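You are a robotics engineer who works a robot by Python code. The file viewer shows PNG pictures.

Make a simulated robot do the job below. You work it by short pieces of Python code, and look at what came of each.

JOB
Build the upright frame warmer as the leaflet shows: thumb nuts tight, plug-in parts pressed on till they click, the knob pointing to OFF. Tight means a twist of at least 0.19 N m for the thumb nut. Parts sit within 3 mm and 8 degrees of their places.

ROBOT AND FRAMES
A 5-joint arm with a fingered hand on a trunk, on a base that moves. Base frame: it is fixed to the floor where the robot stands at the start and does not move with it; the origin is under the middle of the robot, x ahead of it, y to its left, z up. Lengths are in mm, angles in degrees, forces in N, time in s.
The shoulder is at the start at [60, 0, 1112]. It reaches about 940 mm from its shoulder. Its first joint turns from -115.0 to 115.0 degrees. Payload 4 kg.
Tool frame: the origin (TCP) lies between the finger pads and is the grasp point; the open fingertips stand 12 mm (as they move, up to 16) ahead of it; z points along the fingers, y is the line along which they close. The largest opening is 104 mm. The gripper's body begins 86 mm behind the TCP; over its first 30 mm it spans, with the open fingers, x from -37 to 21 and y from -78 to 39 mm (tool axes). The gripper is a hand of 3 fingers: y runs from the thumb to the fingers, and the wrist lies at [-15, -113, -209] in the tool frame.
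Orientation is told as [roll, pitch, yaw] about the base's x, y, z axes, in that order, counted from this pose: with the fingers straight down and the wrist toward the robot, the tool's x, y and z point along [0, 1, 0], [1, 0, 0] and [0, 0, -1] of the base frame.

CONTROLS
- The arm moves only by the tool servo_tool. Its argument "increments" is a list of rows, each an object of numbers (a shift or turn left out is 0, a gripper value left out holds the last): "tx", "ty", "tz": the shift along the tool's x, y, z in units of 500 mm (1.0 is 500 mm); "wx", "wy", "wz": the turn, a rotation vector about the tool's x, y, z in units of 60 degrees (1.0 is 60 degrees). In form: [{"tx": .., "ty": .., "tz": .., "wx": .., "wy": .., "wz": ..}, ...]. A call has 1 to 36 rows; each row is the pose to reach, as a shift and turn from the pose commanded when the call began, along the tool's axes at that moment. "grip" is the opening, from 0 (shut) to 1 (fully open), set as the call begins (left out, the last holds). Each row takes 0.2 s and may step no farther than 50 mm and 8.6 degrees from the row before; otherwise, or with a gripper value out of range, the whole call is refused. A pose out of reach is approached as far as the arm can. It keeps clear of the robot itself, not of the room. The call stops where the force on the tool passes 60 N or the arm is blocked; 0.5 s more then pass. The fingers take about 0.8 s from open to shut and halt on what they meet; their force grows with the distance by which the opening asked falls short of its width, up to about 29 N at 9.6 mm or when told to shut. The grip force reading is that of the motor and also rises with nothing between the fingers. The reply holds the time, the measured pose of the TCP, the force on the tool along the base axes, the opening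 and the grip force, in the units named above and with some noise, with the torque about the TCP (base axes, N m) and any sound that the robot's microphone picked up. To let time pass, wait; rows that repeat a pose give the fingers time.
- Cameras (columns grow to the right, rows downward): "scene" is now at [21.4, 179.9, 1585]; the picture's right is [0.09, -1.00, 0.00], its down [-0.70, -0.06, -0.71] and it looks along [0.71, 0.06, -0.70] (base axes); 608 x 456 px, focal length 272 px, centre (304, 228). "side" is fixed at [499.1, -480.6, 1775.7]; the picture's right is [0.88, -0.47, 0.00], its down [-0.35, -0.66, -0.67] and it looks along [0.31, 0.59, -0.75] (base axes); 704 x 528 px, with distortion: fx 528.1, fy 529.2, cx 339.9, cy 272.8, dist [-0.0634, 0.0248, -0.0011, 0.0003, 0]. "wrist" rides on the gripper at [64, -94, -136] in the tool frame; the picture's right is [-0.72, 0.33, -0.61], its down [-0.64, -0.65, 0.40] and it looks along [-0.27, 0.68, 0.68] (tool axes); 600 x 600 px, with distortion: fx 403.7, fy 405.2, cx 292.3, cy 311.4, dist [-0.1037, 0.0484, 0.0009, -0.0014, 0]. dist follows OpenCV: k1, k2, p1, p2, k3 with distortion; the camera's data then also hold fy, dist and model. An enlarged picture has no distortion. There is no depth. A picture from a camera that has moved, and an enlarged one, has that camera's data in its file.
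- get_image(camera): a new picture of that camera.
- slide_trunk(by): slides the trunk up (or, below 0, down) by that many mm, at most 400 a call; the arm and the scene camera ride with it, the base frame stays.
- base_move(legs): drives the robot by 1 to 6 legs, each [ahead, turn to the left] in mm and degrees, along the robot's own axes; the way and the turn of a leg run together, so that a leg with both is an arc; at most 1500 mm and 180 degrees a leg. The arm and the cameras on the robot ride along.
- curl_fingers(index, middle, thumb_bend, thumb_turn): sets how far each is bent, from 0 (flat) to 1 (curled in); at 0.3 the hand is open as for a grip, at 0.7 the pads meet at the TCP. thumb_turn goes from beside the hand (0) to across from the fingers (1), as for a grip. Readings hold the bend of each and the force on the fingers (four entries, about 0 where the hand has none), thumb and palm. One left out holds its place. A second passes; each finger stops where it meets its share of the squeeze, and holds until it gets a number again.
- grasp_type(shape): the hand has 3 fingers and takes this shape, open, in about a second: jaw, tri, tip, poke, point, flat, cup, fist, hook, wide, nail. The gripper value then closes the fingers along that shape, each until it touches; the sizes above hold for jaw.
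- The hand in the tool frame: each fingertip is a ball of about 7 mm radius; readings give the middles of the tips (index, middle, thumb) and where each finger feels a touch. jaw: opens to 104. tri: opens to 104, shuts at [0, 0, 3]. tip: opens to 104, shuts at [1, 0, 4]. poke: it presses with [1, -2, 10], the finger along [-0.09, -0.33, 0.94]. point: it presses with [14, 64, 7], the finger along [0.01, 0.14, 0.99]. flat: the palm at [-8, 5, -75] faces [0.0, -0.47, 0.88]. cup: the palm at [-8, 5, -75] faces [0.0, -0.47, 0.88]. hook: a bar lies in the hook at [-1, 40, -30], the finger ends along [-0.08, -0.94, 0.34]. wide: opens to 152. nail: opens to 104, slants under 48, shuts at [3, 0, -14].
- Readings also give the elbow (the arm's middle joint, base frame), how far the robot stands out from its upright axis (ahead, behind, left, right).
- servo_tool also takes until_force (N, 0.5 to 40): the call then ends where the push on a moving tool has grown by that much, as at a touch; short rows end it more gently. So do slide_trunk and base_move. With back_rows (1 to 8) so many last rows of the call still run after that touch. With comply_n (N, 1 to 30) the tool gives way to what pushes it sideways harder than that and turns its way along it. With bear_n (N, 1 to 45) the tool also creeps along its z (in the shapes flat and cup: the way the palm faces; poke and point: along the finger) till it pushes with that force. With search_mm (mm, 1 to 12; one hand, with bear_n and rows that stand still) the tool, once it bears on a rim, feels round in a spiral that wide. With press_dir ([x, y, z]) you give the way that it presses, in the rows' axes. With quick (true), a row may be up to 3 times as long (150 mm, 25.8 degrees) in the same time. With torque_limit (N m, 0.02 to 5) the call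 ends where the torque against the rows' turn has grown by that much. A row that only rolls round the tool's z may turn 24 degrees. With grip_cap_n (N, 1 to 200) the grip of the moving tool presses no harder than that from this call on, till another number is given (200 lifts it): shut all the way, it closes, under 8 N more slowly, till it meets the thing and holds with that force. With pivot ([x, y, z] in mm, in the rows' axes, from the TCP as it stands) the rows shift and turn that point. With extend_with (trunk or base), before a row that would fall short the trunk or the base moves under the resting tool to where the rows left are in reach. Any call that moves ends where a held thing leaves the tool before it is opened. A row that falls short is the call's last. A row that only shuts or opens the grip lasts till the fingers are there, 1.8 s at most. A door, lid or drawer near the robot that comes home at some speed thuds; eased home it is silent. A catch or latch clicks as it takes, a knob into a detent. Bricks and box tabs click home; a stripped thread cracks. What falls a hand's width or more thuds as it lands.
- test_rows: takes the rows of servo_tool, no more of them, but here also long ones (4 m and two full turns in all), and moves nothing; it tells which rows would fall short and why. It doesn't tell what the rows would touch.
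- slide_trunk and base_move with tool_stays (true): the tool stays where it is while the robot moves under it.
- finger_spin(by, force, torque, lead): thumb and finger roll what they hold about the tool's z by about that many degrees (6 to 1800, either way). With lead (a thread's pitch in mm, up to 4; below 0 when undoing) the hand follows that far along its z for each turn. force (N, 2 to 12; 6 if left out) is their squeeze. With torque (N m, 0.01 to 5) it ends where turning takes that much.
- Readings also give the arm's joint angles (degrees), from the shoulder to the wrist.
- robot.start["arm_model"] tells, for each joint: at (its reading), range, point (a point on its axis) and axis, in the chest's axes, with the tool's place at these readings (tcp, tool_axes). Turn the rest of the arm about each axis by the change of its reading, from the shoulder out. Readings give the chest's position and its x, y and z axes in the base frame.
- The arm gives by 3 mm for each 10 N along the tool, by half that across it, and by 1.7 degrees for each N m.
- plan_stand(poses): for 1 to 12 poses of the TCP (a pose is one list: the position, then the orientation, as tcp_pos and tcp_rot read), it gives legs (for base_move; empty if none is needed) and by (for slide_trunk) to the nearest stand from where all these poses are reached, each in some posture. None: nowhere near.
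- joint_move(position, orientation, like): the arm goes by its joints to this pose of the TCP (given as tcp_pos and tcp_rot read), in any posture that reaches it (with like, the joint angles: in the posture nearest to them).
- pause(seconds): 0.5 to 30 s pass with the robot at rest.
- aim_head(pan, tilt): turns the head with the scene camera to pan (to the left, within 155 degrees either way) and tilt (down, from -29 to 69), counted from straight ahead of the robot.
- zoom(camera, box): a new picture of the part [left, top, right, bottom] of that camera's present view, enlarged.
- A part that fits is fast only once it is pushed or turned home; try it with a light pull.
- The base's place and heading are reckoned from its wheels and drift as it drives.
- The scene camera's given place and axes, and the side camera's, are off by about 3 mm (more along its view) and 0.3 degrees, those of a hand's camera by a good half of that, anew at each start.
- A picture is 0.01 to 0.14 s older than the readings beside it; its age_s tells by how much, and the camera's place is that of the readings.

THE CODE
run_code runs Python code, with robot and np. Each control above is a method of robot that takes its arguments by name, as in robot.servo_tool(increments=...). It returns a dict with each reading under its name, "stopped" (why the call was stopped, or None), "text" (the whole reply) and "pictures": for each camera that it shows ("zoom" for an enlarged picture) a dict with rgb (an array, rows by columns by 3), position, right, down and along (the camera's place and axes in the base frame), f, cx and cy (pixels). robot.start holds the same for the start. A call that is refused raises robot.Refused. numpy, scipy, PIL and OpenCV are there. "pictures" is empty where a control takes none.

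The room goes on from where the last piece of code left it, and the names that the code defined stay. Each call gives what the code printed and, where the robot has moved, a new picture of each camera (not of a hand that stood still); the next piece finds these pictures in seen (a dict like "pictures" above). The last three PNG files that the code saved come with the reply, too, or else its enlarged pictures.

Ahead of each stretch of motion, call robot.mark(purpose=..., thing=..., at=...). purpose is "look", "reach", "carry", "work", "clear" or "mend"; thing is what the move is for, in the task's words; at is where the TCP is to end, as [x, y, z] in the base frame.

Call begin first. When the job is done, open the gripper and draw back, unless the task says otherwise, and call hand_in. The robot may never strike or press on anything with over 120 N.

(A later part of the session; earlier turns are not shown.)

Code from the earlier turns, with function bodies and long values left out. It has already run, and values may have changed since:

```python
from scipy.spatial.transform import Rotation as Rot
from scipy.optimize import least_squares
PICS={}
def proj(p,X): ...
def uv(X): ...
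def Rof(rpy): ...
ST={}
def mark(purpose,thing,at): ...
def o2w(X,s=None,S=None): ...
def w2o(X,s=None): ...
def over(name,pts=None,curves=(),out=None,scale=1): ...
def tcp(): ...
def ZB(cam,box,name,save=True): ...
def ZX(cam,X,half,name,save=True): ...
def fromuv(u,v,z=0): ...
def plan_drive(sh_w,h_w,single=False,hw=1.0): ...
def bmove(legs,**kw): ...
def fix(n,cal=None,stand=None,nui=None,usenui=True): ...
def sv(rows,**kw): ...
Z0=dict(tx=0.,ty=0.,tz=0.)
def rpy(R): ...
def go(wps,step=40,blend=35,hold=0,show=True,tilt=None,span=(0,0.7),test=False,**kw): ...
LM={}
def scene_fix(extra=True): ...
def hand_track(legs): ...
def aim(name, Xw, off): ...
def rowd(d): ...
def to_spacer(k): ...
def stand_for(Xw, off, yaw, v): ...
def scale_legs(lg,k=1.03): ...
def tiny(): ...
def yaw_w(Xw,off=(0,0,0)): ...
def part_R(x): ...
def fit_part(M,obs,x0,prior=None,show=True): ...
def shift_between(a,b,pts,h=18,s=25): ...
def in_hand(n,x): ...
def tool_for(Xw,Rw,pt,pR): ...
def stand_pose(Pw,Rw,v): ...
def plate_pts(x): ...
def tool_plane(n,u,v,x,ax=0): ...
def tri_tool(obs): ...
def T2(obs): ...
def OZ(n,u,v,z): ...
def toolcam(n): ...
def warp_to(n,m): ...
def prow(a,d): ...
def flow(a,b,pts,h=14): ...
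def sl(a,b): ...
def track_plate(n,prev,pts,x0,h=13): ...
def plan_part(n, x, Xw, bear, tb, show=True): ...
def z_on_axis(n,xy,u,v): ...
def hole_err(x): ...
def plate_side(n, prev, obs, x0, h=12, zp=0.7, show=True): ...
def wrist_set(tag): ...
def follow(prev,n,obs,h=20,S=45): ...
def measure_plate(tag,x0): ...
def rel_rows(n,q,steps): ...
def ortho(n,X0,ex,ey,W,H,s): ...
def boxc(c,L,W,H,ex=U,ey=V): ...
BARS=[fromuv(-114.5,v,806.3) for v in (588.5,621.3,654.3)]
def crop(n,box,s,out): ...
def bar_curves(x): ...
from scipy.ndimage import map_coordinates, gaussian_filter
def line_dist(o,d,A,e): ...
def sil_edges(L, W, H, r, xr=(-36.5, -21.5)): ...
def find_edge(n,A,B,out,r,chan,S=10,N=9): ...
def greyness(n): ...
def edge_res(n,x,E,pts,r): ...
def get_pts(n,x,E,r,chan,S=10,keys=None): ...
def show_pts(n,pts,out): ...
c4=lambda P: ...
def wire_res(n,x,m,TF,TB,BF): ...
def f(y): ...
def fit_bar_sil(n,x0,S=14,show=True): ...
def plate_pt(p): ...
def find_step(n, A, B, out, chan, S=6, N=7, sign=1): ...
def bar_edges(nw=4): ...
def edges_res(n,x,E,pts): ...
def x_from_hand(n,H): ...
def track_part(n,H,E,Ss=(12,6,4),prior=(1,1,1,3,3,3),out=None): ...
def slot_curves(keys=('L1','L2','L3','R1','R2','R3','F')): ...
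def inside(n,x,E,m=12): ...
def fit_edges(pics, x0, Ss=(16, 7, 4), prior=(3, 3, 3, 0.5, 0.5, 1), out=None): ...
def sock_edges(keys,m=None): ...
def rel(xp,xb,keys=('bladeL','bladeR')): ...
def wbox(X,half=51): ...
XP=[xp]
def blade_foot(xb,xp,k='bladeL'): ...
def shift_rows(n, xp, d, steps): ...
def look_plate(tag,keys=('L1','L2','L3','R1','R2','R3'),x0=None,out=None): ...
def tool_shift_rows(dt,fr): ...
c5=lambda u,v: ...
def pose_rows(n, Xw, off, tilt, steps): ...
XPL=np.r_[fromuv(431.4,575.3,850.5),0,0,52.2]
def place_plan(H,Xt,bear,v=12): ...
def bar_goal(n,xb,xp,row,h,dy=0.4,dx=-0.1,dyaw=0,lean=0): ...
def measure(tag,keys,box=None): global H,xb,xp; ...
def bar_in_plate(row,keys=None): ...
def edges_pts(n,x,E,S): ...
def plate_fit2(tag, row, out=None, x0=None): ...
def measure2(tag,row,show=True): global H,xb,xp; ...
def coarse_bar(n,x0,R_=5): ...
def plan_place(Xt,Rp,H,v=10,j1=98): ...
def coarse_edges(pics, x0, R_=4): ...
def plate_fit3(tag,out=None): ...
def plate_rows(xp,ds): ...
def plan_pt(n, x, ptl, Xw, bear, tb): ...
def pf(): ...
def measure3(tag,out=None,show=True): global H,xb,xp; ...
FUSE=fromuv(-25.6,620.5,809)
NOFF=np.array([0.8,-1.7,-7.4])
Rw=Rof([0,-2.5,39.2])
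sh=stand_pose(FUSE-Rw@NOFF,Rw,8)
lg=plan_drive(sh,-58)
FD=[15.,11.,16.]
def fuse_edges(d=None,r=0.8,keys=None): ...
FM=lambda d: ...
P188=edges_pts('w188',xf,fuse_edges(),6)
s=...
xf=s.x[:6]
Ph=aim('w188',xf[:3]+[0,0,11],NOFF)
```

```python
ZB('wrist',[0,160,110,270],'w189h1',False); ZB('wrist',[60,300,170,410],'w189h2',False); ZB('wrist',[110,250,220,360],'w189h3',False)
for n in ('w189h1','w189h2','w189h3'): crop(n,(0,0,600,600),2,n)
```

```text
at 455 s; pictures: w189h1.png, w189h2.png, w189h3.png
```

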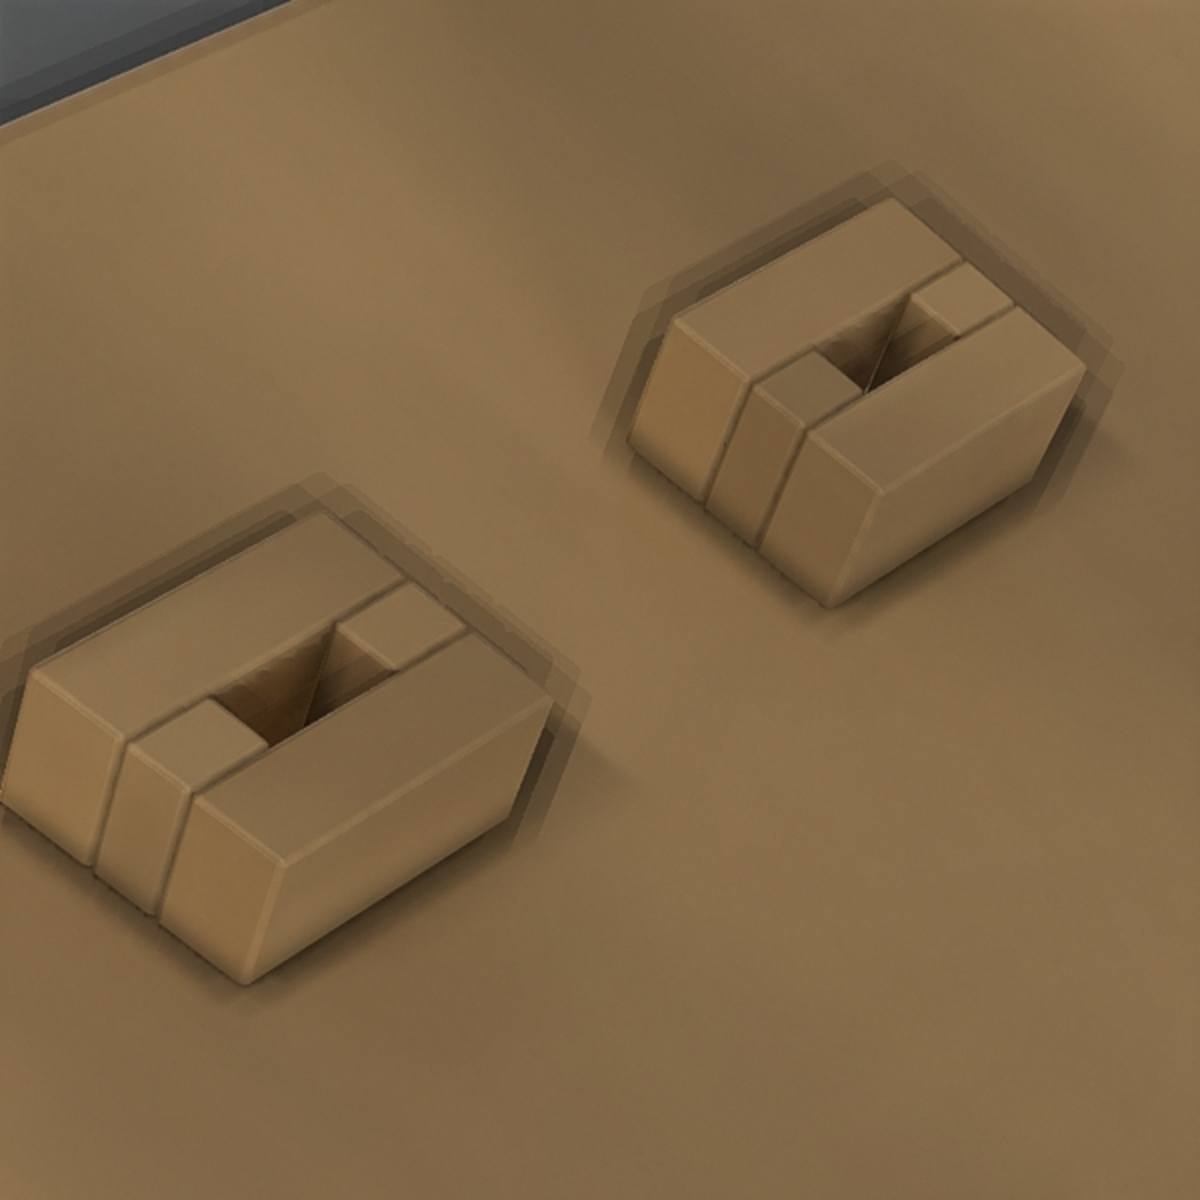

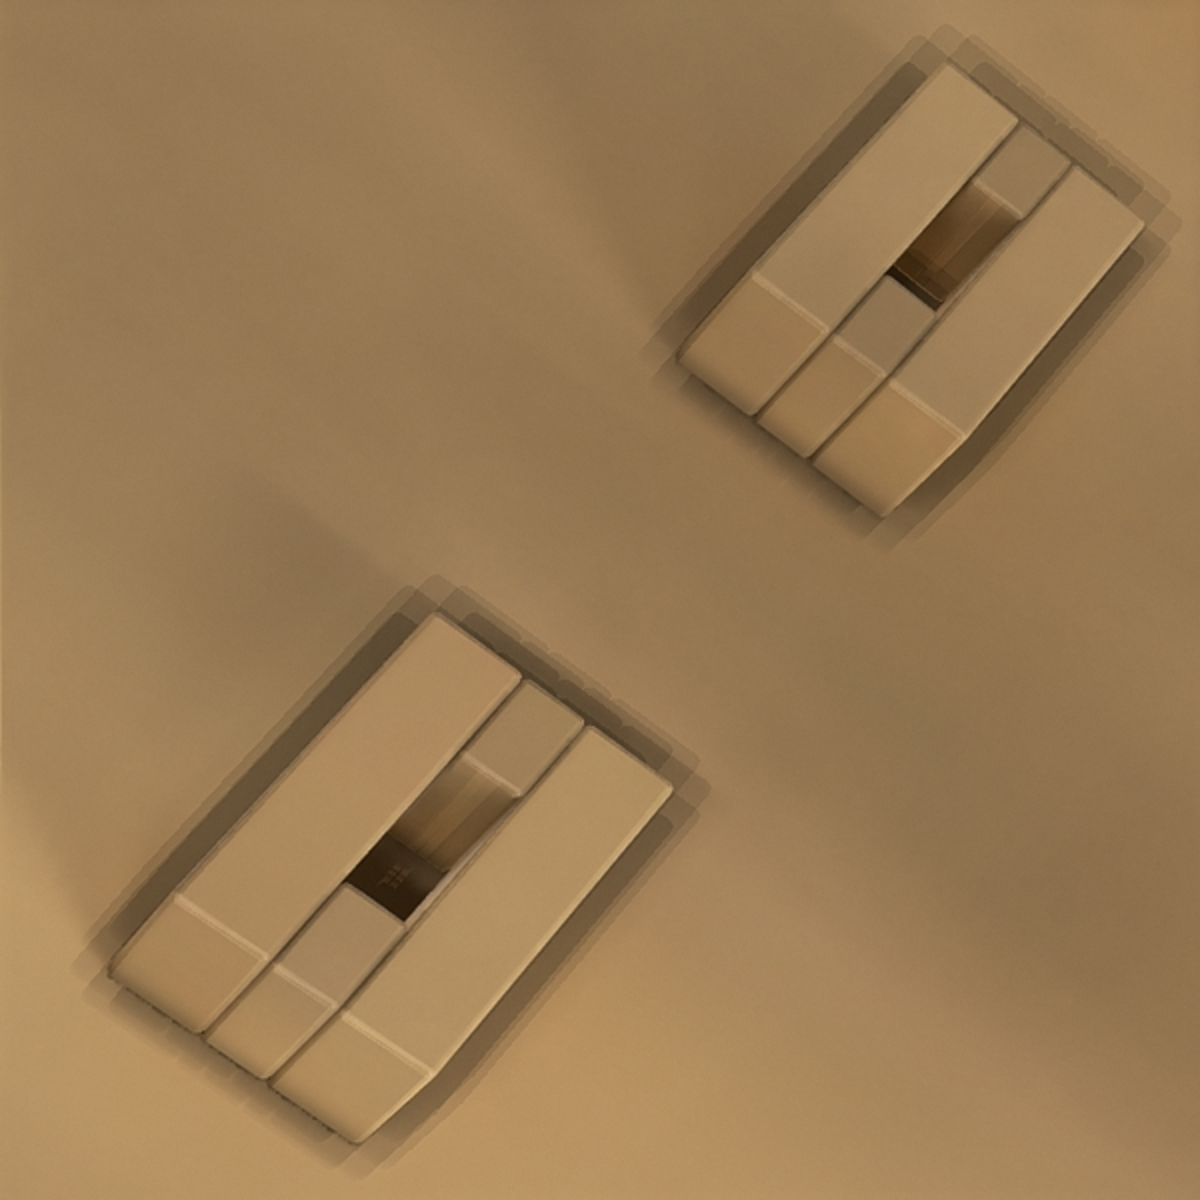

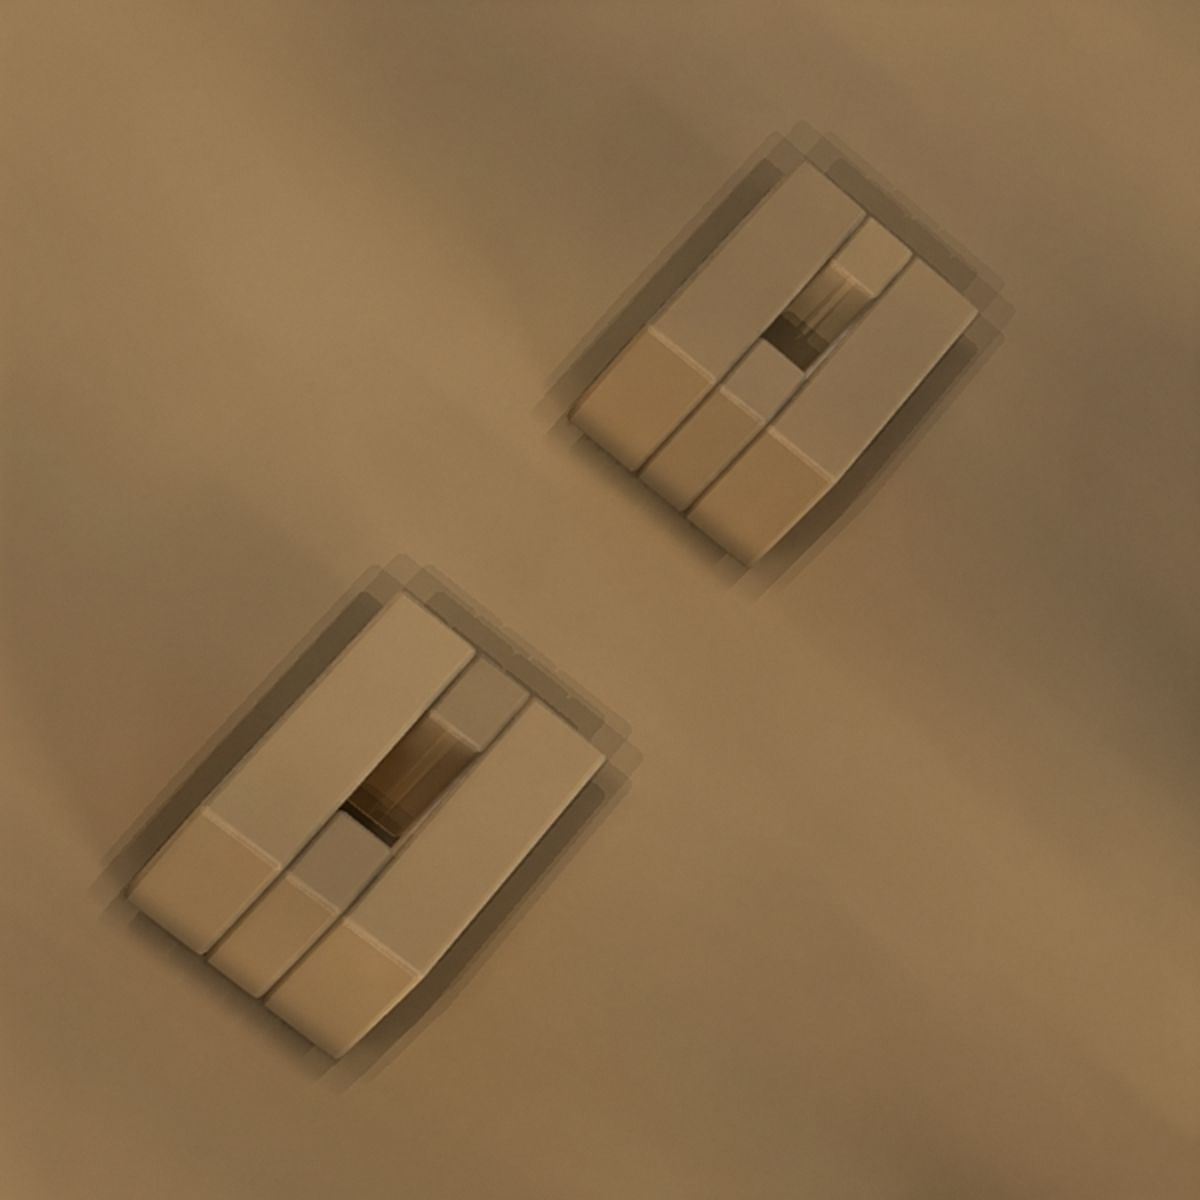

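```python
h2=lambda u,v:((u+.5)/2-.5,(v+.5)/2-.5)
O=[('w189h1',-31,1,[(966,260),(1017,304),(753,384),(807,428)]),('w189h1',-31,0,[(412,579),(470,629),(127,741),(192,793)]),
   ('w189h2',31,0,[(1020,122),(1074,164),(830,331),(887,376)]),('w189h2',31,-1,[(524,678),(587,724),(271,960),(339,1008)]),
   ('w189h3',31,1,[(868,214),(915,254),(716,383),(767,422)]),('w189h3',31,0,[(478,652),(533,696),(284,870),(341,914)])]
def f(y):
    R=part_R(y[:6]); o=[]
    for n,cx,r_,P in O:
        for (a,b),p in zip(((-1,1),(1,1),(-1,-1),(1,-1)),P): o+=list(proj(fix(n),y[:3]+R@[cx+a*y[8],r_*y[6]+b*y[7],0])-h2(*p))
    return np.r_[o,y[3:5]/.15]
s=least_squares(f,np.r_[BARS[1][:2],794.3,0,0,38.7,33,6.5,1.3],loss='soft_l1'); print(uv(s.x[:3]),s.x[3:],np.abs(s.fun).mean()); xh=s.x[:6]
zh=(xh[:3]+part_R(xh)@[89,0,0])[2]; print('holder top at the fuse',zh)
crop('w189',(40,130,400,490),3,'a')
```

```text
[-114.45  622.6   794.28] [-0.04  0.   38.66 33.    6.85  1.39] 0.33540997755708574
holder top at the fuse 794.2770302574511
at 455 s; pictures: a.png
```

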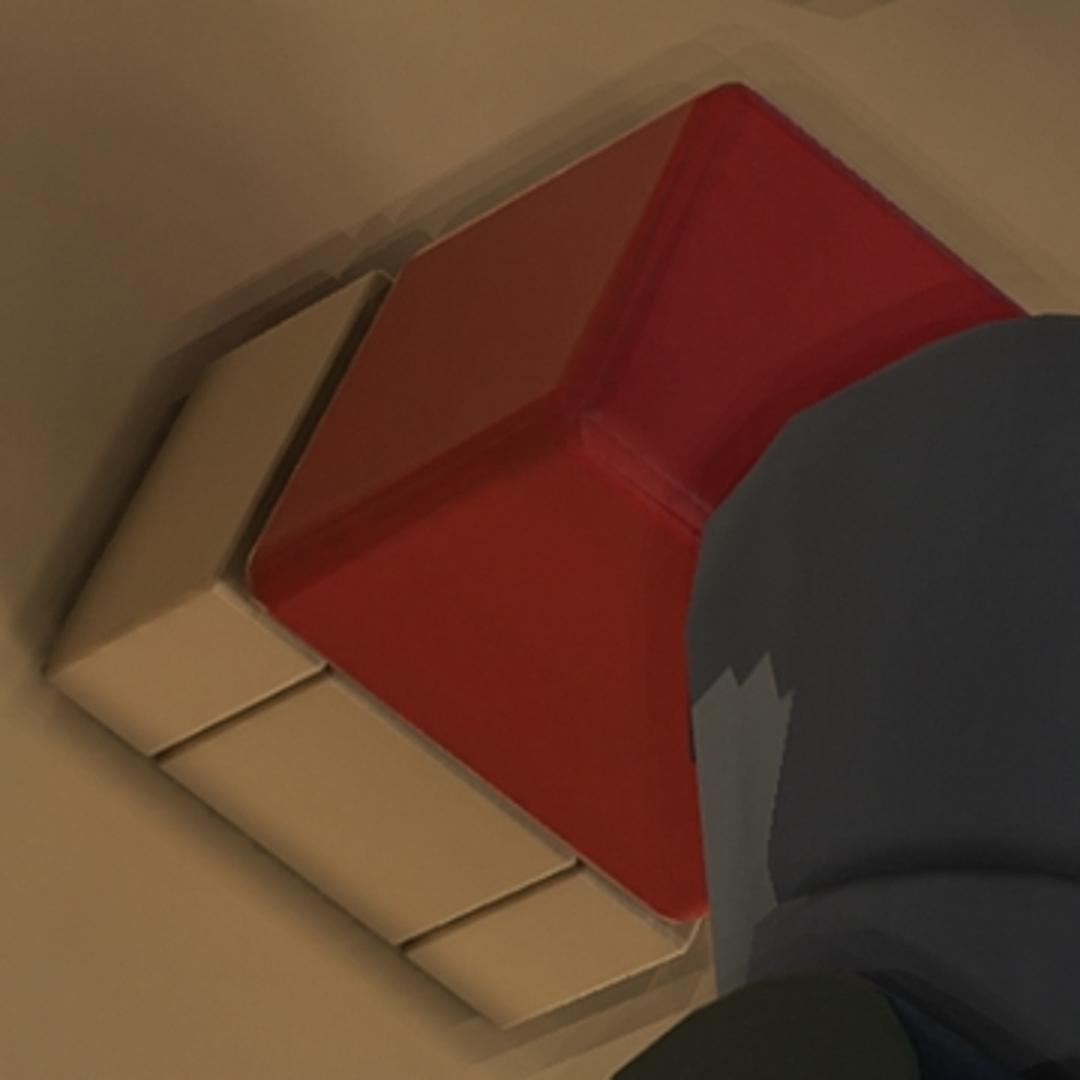

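```python
c3=lambda u,v:np.array([(u+.5)/3-.5+40,(v+.5)/3-.5+130])
x0=fit_part(FM([15.5,11.4,16.1]),[('w189','TFL',*c3(580,420)),('w189','TBL',*c3(735,82)),('w189','BFL',*c3(248,585)),('w189','BFR',*c3(690,922))],xf,prior=(5,5,.05,.1,.1,1))
K=('tb','lb','bl','bf')
E0=fuse_edges([15.5,11.4,16.1],keys=K); a_=E0['tb']; E0['tb']=(a_[0],[2,a_[1][1],a_[1][2]],a_[2],a_[3])
P189=edges_pts('w189',x0,E0,8); show_pts('w189',P189,'a')
def f(y):
    x=y[:6]; L,W,Hh,r=y[6:10]; x2=x+np.r_[y[10:12],0,0,0,0]; R=part_R(x); q=fix('w189')
    flat=np.r_[proj(q,x[:3]+R@[-L/2,-W/2+r,-r])-c3(557,388),proj(q,x[:3]+R@[-L/2,W/2-r,-r])-c3(697,98)]/0.8
    return np.r_[edges_res('w189',x,fuse_edges(y[6:9],r),P189)/.05,edges_res('w188',x2,fuse_edges(y[6:9],r),P188)/.1,flat,(y[2]-Hh-zh)/.05,y[3:5]/.1]
s=least_squares(f,np.r_[x0,15.5,11.4,16.1,1,0,0],loss='cauchy'); print(uv(s.x[:3]),s.x[3:],np.median(abs(s.fun))*.05,s.fun[-7:])
xf=s.x[:6]; FD=list(s.x[6:9]); FR=s.x[9]
H=in_hand('w189',xf); print(H[0])
for u,v in ((328,668),(579,862)): print((OZ('w189',*c3(u,v),zh-0.1)-xf[:3])@part_R(xf))
```

```text
part uv [-24.49 620.97 810.41] tilt(back up, right down) [ 0.02 -0.05] bearing 39.88 px [ 0.5 -0.6  1.3  0.7  0.   2.6 -4.  -2.6]
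[-24.7  620.88 810.51] [-0.01 -0.04 39.12 15.66 11.58 16.23  1.1   0.84  0.07] 0.008738787069705989 [-0.05  0.01  0.51  1.33 -0.   -0.08 -0.36]
[ 0.97 -1.5   5.58]
[ -4.09  -5.46 -16.33]
[  4.7   -5.49 -16.34]
at 455 s; pictures: a.png
```

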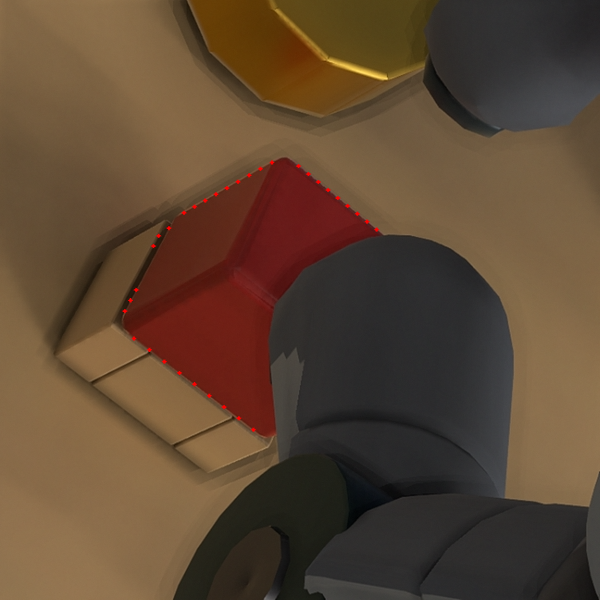

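```python
NOFF=np.array([0.4,-1.7,-7.4])
dt=H[0]-NOFF; print(dt)
sv(tool_shift_rows(dt,[.3,.6,.85,1,1,1]),until_force=2)
FB=[215,335,317,437]
def fuse_E():
    E=fuse_edges(FD,FR,keys=('tb','lb','bl','bf'))
    a=E['tb']; E['tb']=(a[0],[-2,a[1][1],a[1][2]],a[2],a[3]); a=E['bf']; E['bf']=(a[0],[2,a[1][1],a[1][2]],a[2],a[3]); return E
ZB('wrist',FB,'w190',False)
x0=xf.copy(); over('w190',curves=boxc(x0[:3],*FD),out='a',scale=2)
```

```text
[ 0.57  0.2  12.98]
t=456.5 P=[518.91 357.69 803.2 ] (read [518.7, 357.1, 803.1]) rot=[-0.1, -2.4, 34.5] F=[0.0, -0.2, -0.2] T=[0.0, 0.0, 0.01] w=14.1 g=0.0 ff=[0.0, 0.0, 0.1, 0.1, 0.0, 0.0] tips=[[3.3, 13.9, -14.6], [-9.1, -3.9, -46.6], [3.2, -15.4, -14.5]] stopped=None
   >> mean force: [0.0, 0.09, -0.11]
at 457 s; pictures: scene, wrist, side, a.png
```

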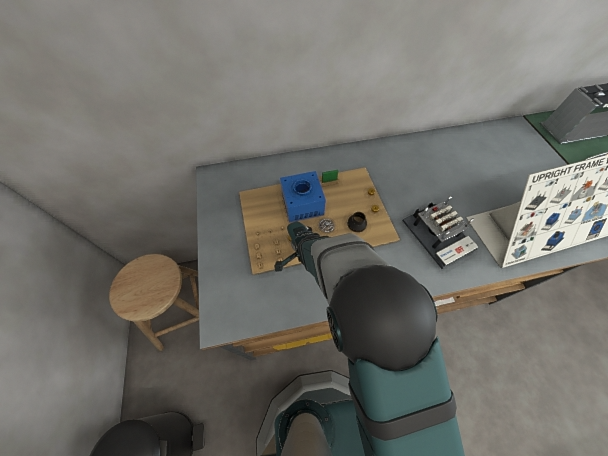

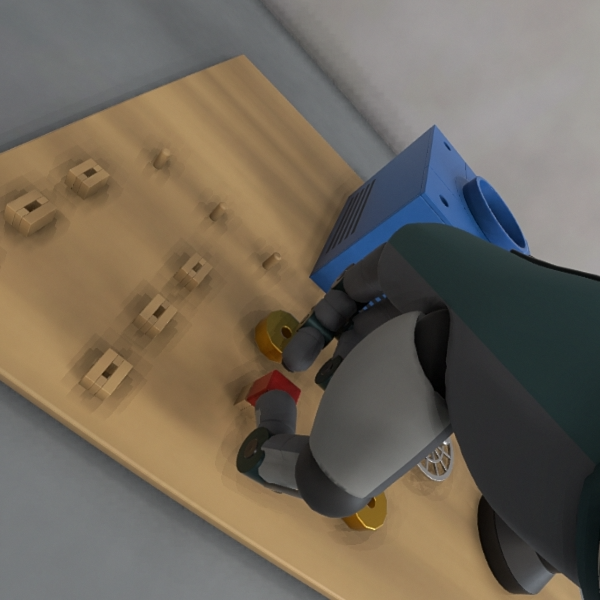

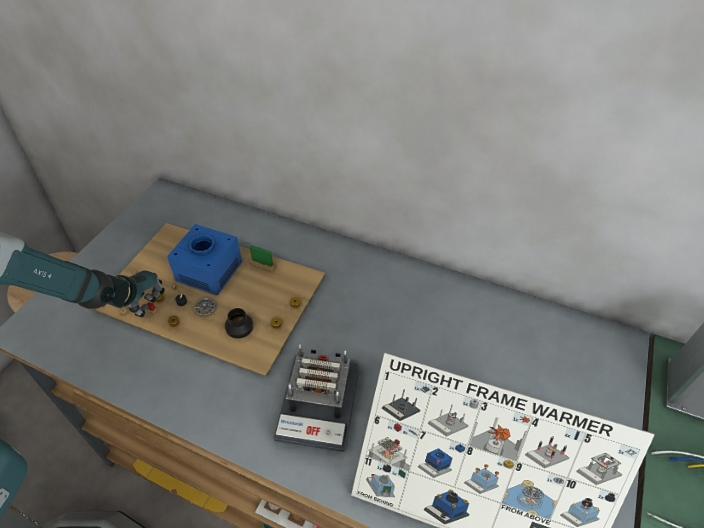

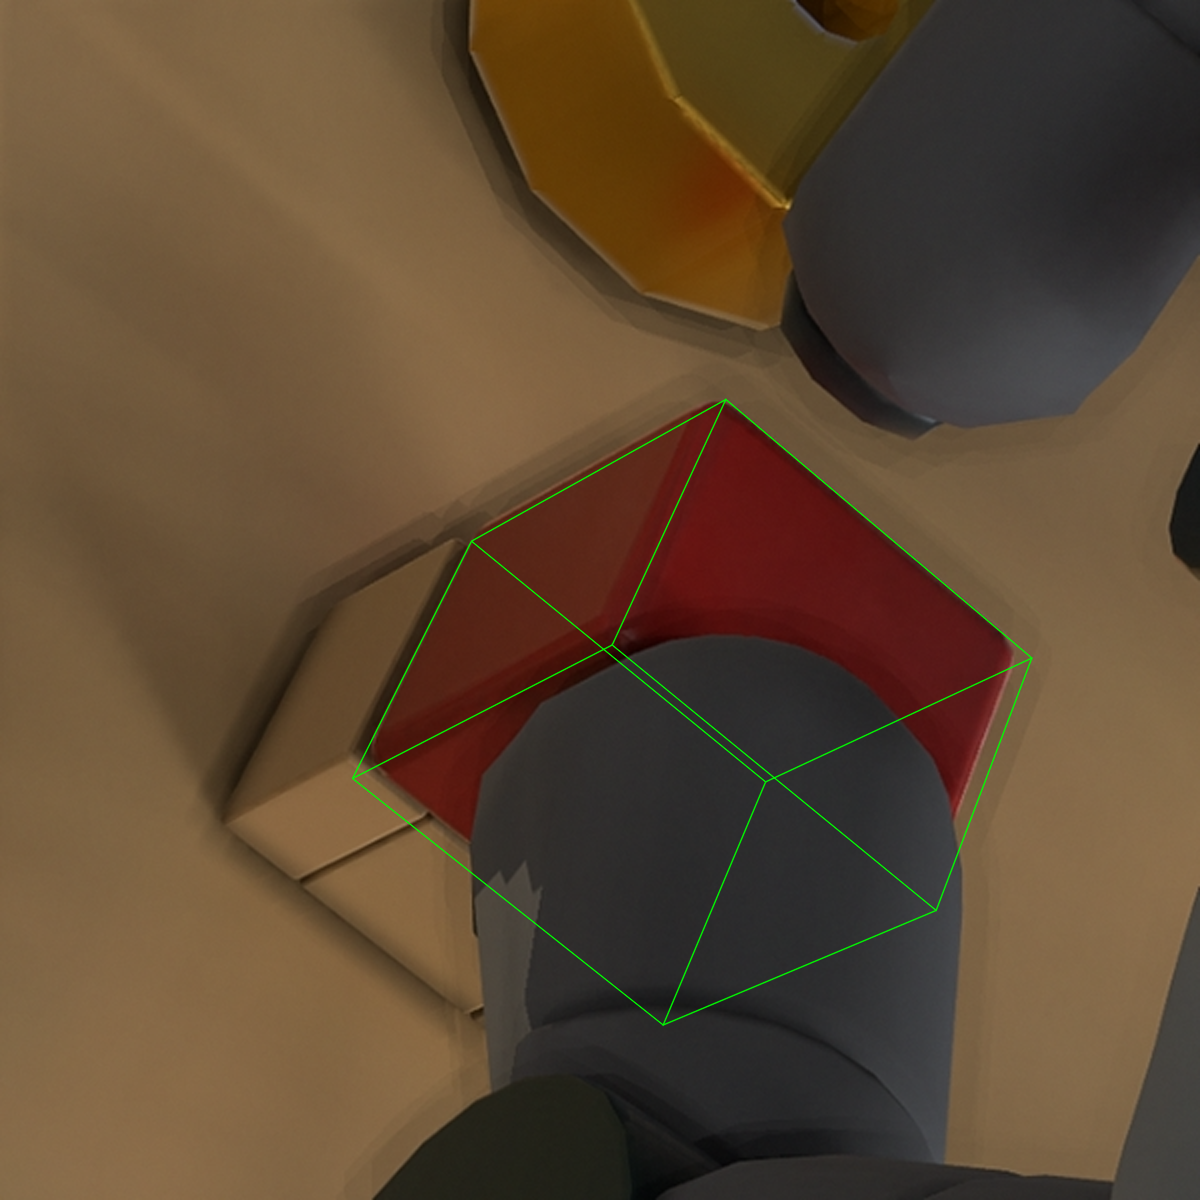

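```python
def fuse_E():
    E=fuse_edges(FD,FR,keys=('tb','lb','bl','bf','tr'))
    a=E['bf']; E['bf']=(a[0],[-3.5,a[1][1],a[1][2]],a[2],a[3]); a=E['tr']; E['tr']=([a[0][0],0.5,a[0][2]],a[1],a[2],a[3]); return E
def redness_pts(n,x,E,S):
    q=fix(n); R=part_R(x); im=PICS[n]['rgb'].astype(float); ch=gaussian_filter(100*(im[...,0]-im[...,1])/(im[...,0]+im[...,1]+10),0.7); out={}
    for k,(A,B,o_,r) in E.items():
        A=x[:3]+R@np.array(A,float); B=x[:3]+R@np.array(B,float); ow=R@np.array(o_,float)
        nn=np.cross((A+B)/2-q['position'],B-A); nn/=np.linalg.norm(nn); nn*=np.sign(nn@ow); out[k]=find_step(n,A+nn*r,B+nn*r,nn,ch,S,9,sign=-1)
    return out
def track_fuse(n,H,Ss=(14,7,4),prior=(1,1,.5,3,3,3),out=None,E=None):
    E=E or fuse_E(); x0=x_from_hand(n,H); x=x0.copy()
    for S in Ss:
        P=redness_pts(n,x,E,S); s=least_squares(lambda y: np.r_[edges_res(n,y,E,P)/0.05,(y-x0)/np.array(prior)],x,loss='cauchy'); x=s.x
    H2=in_hand(n,x); w=np.degrees(Rot.from_matrix(np.diag([-1,1,-1.])@H2[1]).as_rotvec())
    print('in hand',H2[0].round(2),'back-up,right-down,yaw',w.round(2),'med res',(np.median(np.abs(s.fun[:-6]))*0.05).round(3),'n',len(s.fun)-6)
    if out: show_pts(n,P,out)
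    return x,H2
_,H=track_fuse('w190',in_hand('w190',xf),prior=(2,2,.3,.2,.2,.5),out='a')
if abs(H[0][2]+7.4)<0.6 and abs(H[0][1]+1.7)<1.2:
    sv([Z0]*4,grip=0,grip_cap_n=5)
    ZB('wrist',FB,'w191',False); xf,H=track_fuse('w191',H,out='b')
```

```text
in hand [-0.17 -2.01 -7.47] back-up,right-down,yaw [-2.29  0.06 -0.5 ] med res 0.015 n 45
t=458.0 P=[518.78 357.57 803.27] (read [518.6, 356.9, 803.1]) rot=[-0.1, -2.4, 34.5] F=[-0.6, -1.5, 0.3] T=[0.02, 0.01, 0.02] w=8.3 g=4.7 ff=[3.0, 0.1, 0.0, 0.0, 3.3, 0.0] tips=[[3.8, 9.7, -14.4], [-9.5, -2.9, -54.6], [2.6, -12.9, -15.0]] stopped=None
   >> mean force: [-0.01, 0.01, 0.15]
   >> touch: [[0.3, 3.3, -8.9], -, [-1.4, -8.0, -8.0]]
in hand [ 0.46 -2.31 -8.3 ] back-up,right-down,yaw [-1.17 -2.37 -1.26] med res 0.015 n 44
at 458 s; pictures: scene, wrist, side, a.png, b.png
```

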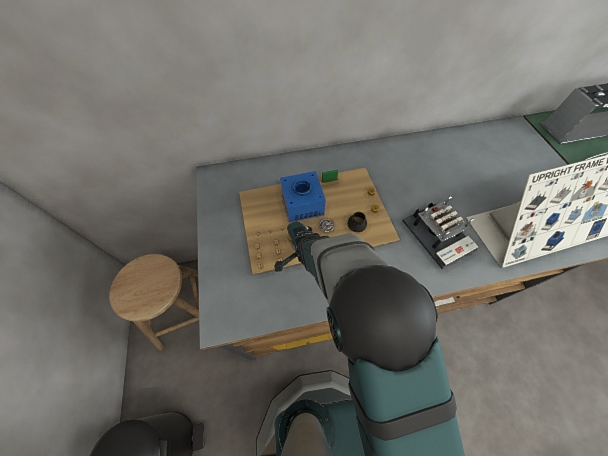

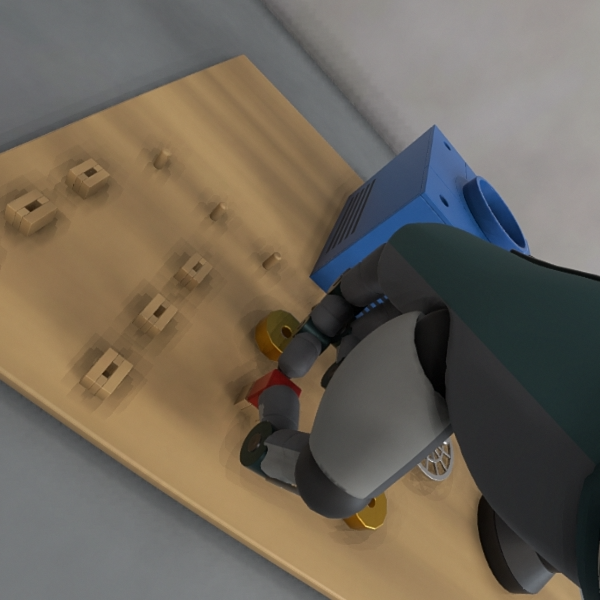

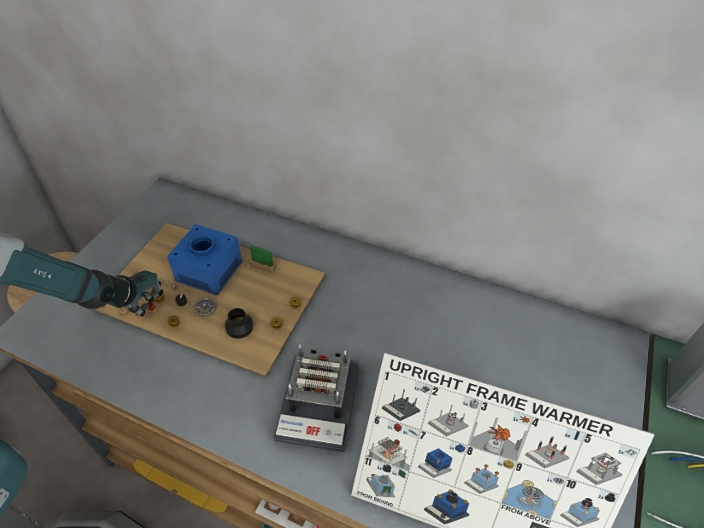

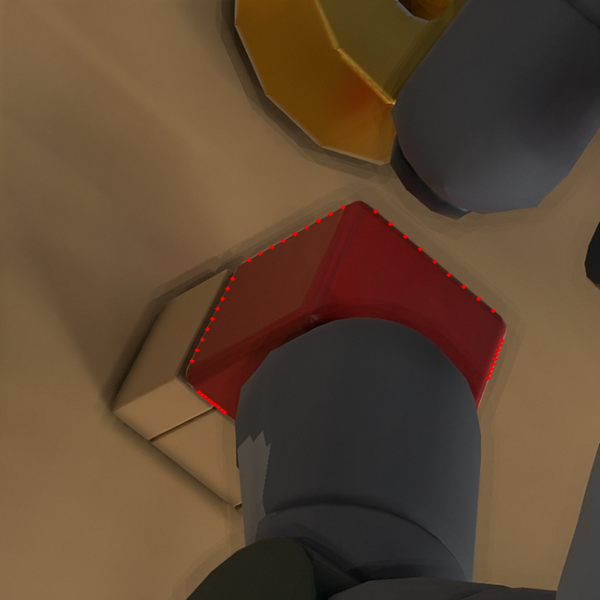

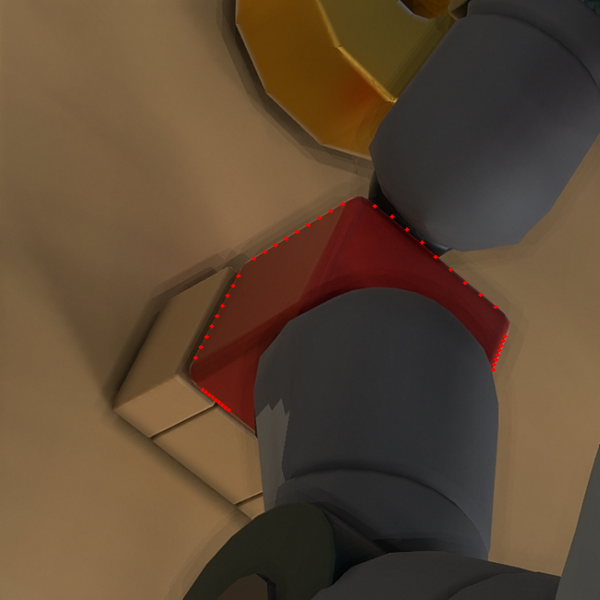

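```python
Xt=XPL[:3]+part_R(XPL)@[0,44,24]
mark('carry','fuse',w2o(Xt)-[0,0,7])
sv([rowd(np.array([0,0,z])) for z in (2,5,10,20,45,75,100,113,116)])
for k in ('fuse',):
    if k in LM: (LM.remove(k) if isinstance(LM,list) else LM.pop(k))
ZB('wrist',FB,'w192',False); xf,H=track_fuse('w192',(np.array([0.1,-1.8,-7.6]),H[1]),prior=(1,1,.2,3,3,3),out='b')
over('w192',curves=[xf[:3]+c@part_R(xf).T for c in boxc([0,0,0],*FD,[1,0,0],[0,1,0])+boxc([0,0,-16],8,2,7,[1,0,0],[0,1,0])],out='a',scale=2)
ZX('side',o2w(tcp()),58.7,'s192')
```

```text
t=460.3 P=[517.9  357.62 918.27] (read [519.3, 358.6, 918.0]) rot=[-0.1, -2.4, 34.5] F=[0.4, 0.4, -0.9] T=[-0.04, 0.03, 0.02] w=7.6 g=4.3 ff=[3.7, 0.0, 0.0, 0.0, 3.7, 0.0] tips=[[3.8, 9.7, -14.4], [-10.1, -2.8, -56.5], [2.6, -12.9, -15.0]] stopped=None
   >> touch: [[-1.1, 3.8, -9.2], -, [-1.1, -7.6, -7.7]]
in hand [ 0.42 -2.35 -7.67] back-up,right-down,yaw [-1.   -5.68 -1.77] med res 0.023 n 43
at 460 s; pictures: scene, wrist, side, b.png, a.png, s192.png
```

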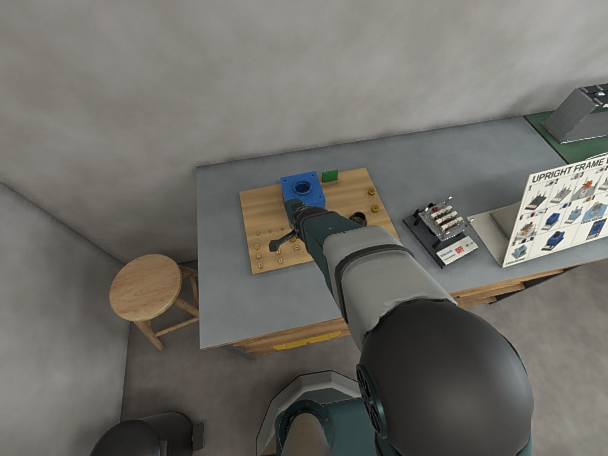

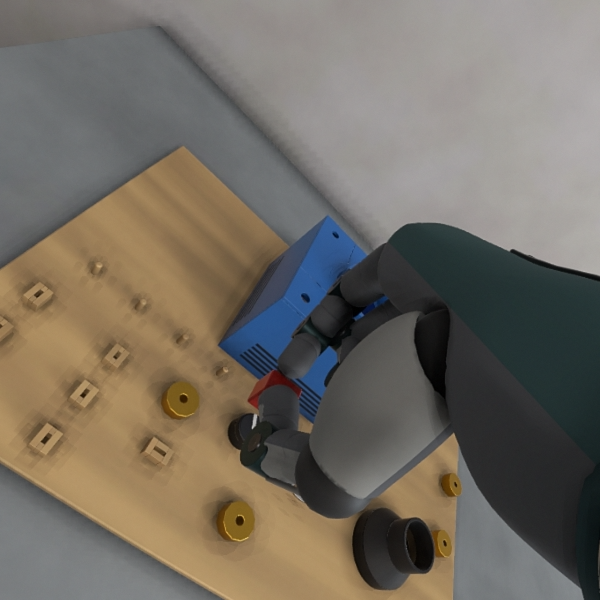

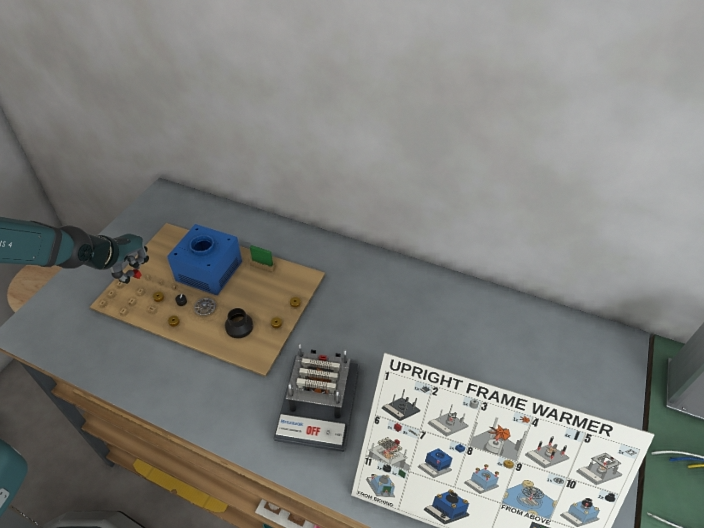

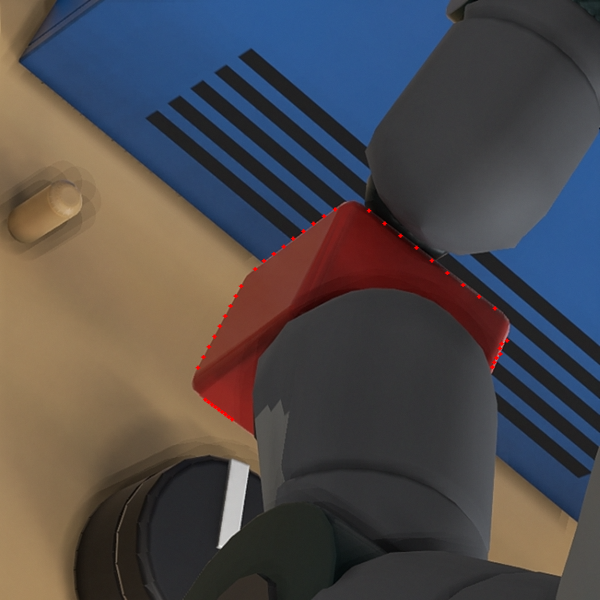

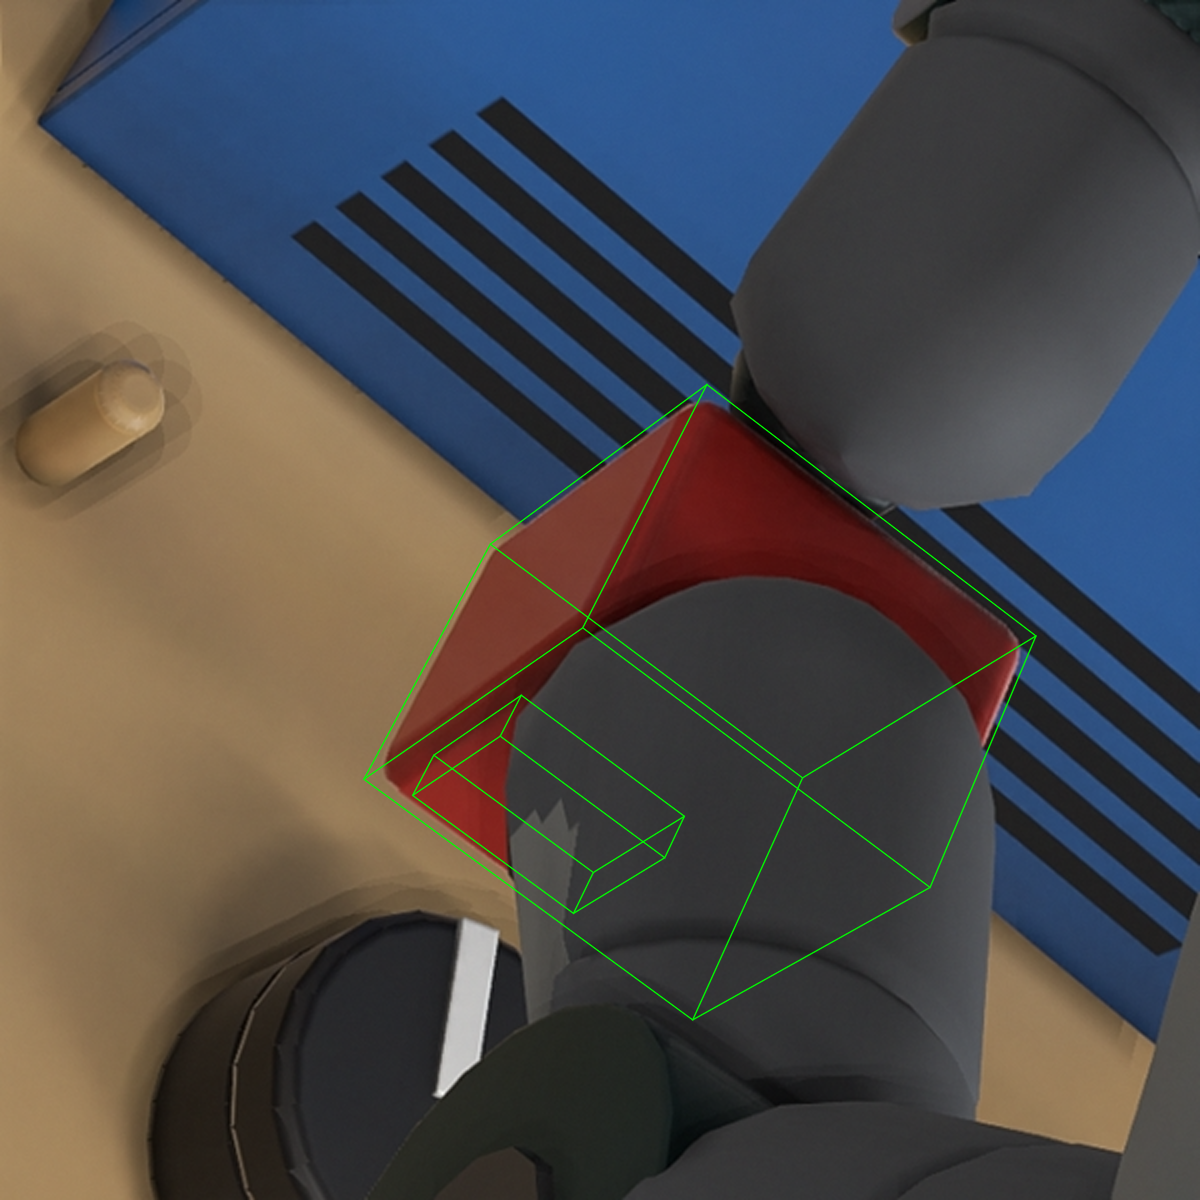

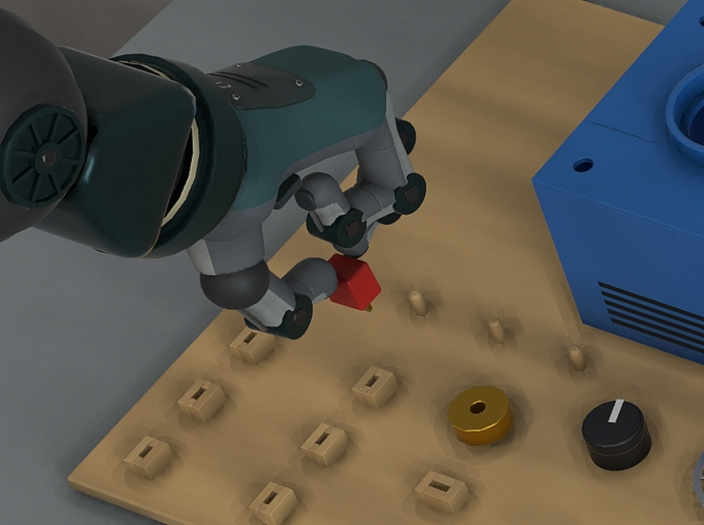

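```python
print(ST['joint angles'])
Pw,lg=plan_place(Xt,part_R(np.r_[0,0,0,0.0,-0.7,52.1]),H,v=15,j1=-ST['joint angles'][0]+1)
bmove(lg); scene_fix()
ZB('wrist',FB,'w193',False); xf,H=track_fuse('w193',H,prior=(1,1,.2,3,3,3),out='b')
XP[0]=XPL.copy()
ZX('wrist',plate_pt([0,44,8]),51,'w193F',False); over('w193F',curves=[np.array([XPL[:3]+part_R(XPL)@[a*4.4,44+b*1.4,8] for a,b in ((-1,-1),(1,-1),(1,1),(-1,1),(-1,-1))])],out='a',scale=2)
```

```text
[-96.4, 36.6, 0.0, 101.5, 0.0, 2.4, -0.1]
tcp uv [420.24 620.43 866.87] rpy [ 4.96 -1.07 53.83] shoulder [680.43  15.     0.  ] azimuth 60.23032008522572 reach 658.9721469833912
legs [[344.7, 0.01], [344.7, 19.93]] end heading -42.1 centre uv [622.3    0.41] max v 10.3
[[ 60. 614.]
 [146. 605.]
 [231. 597.]
 [317. 588.]
 [350. 584.]
 [383. 583.]
 [416. 584.]
 [448. 589.]]
t=464.3 P=[733.78 -21.25 919.01] (read [733.7, -20.5, 918.5]) rot=[-0.1, -2.4, 54.4] F=[-0.1, 0.6, -1.0] T=[-0.03, -0.03, -0.02] w=7.6 g=5.0 ff=[3.8, 0.0, 0.1, 0.0, 3.7, 0.1] tips=[[3.8, 9.7, -14.4], [-10.1, -2.8, -56.5], [2.6, -12.9, -15.0]] stopped=None joint angles=[-96.4, 36.7, 0.0, 101.4, 0.0, 2.5, -0.1] robot x, y, heading=[342.0, -497.0, -42.0]
   >> touch: [[-1.4, 4.0, -8.3], -, [-0.5, -8.3, -8.3]]
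   shoulder uv [ 640.6    16.88 1111.94] heading -42.106032873918764
stand [-31.26  50.23   5.42] n 17 res {'nut1': 0.3, 'nut2': 0.1, 'knob': 0.6, 'hFL': 0.1, 'hFR': 0.1, 'grille': 0.5, 'nut4': 0.2, 'hBL': 0.5, 'bFR': 0.6, 'bBL': 1.3, 'fholder': 0.5, 'Brez': 1.7, 'OFF': 1.8}
   shoulder uv [ 654.8    17.83 1111.94] heading -36.69
in hand [ 0.68 -2.57 -8.04] back-up,right-down,yaw [-0.54 -6.11 -1.89] med res 0.022 n 43
at 464 s; pictures: scene, wrist, side, b.png, a.png
```

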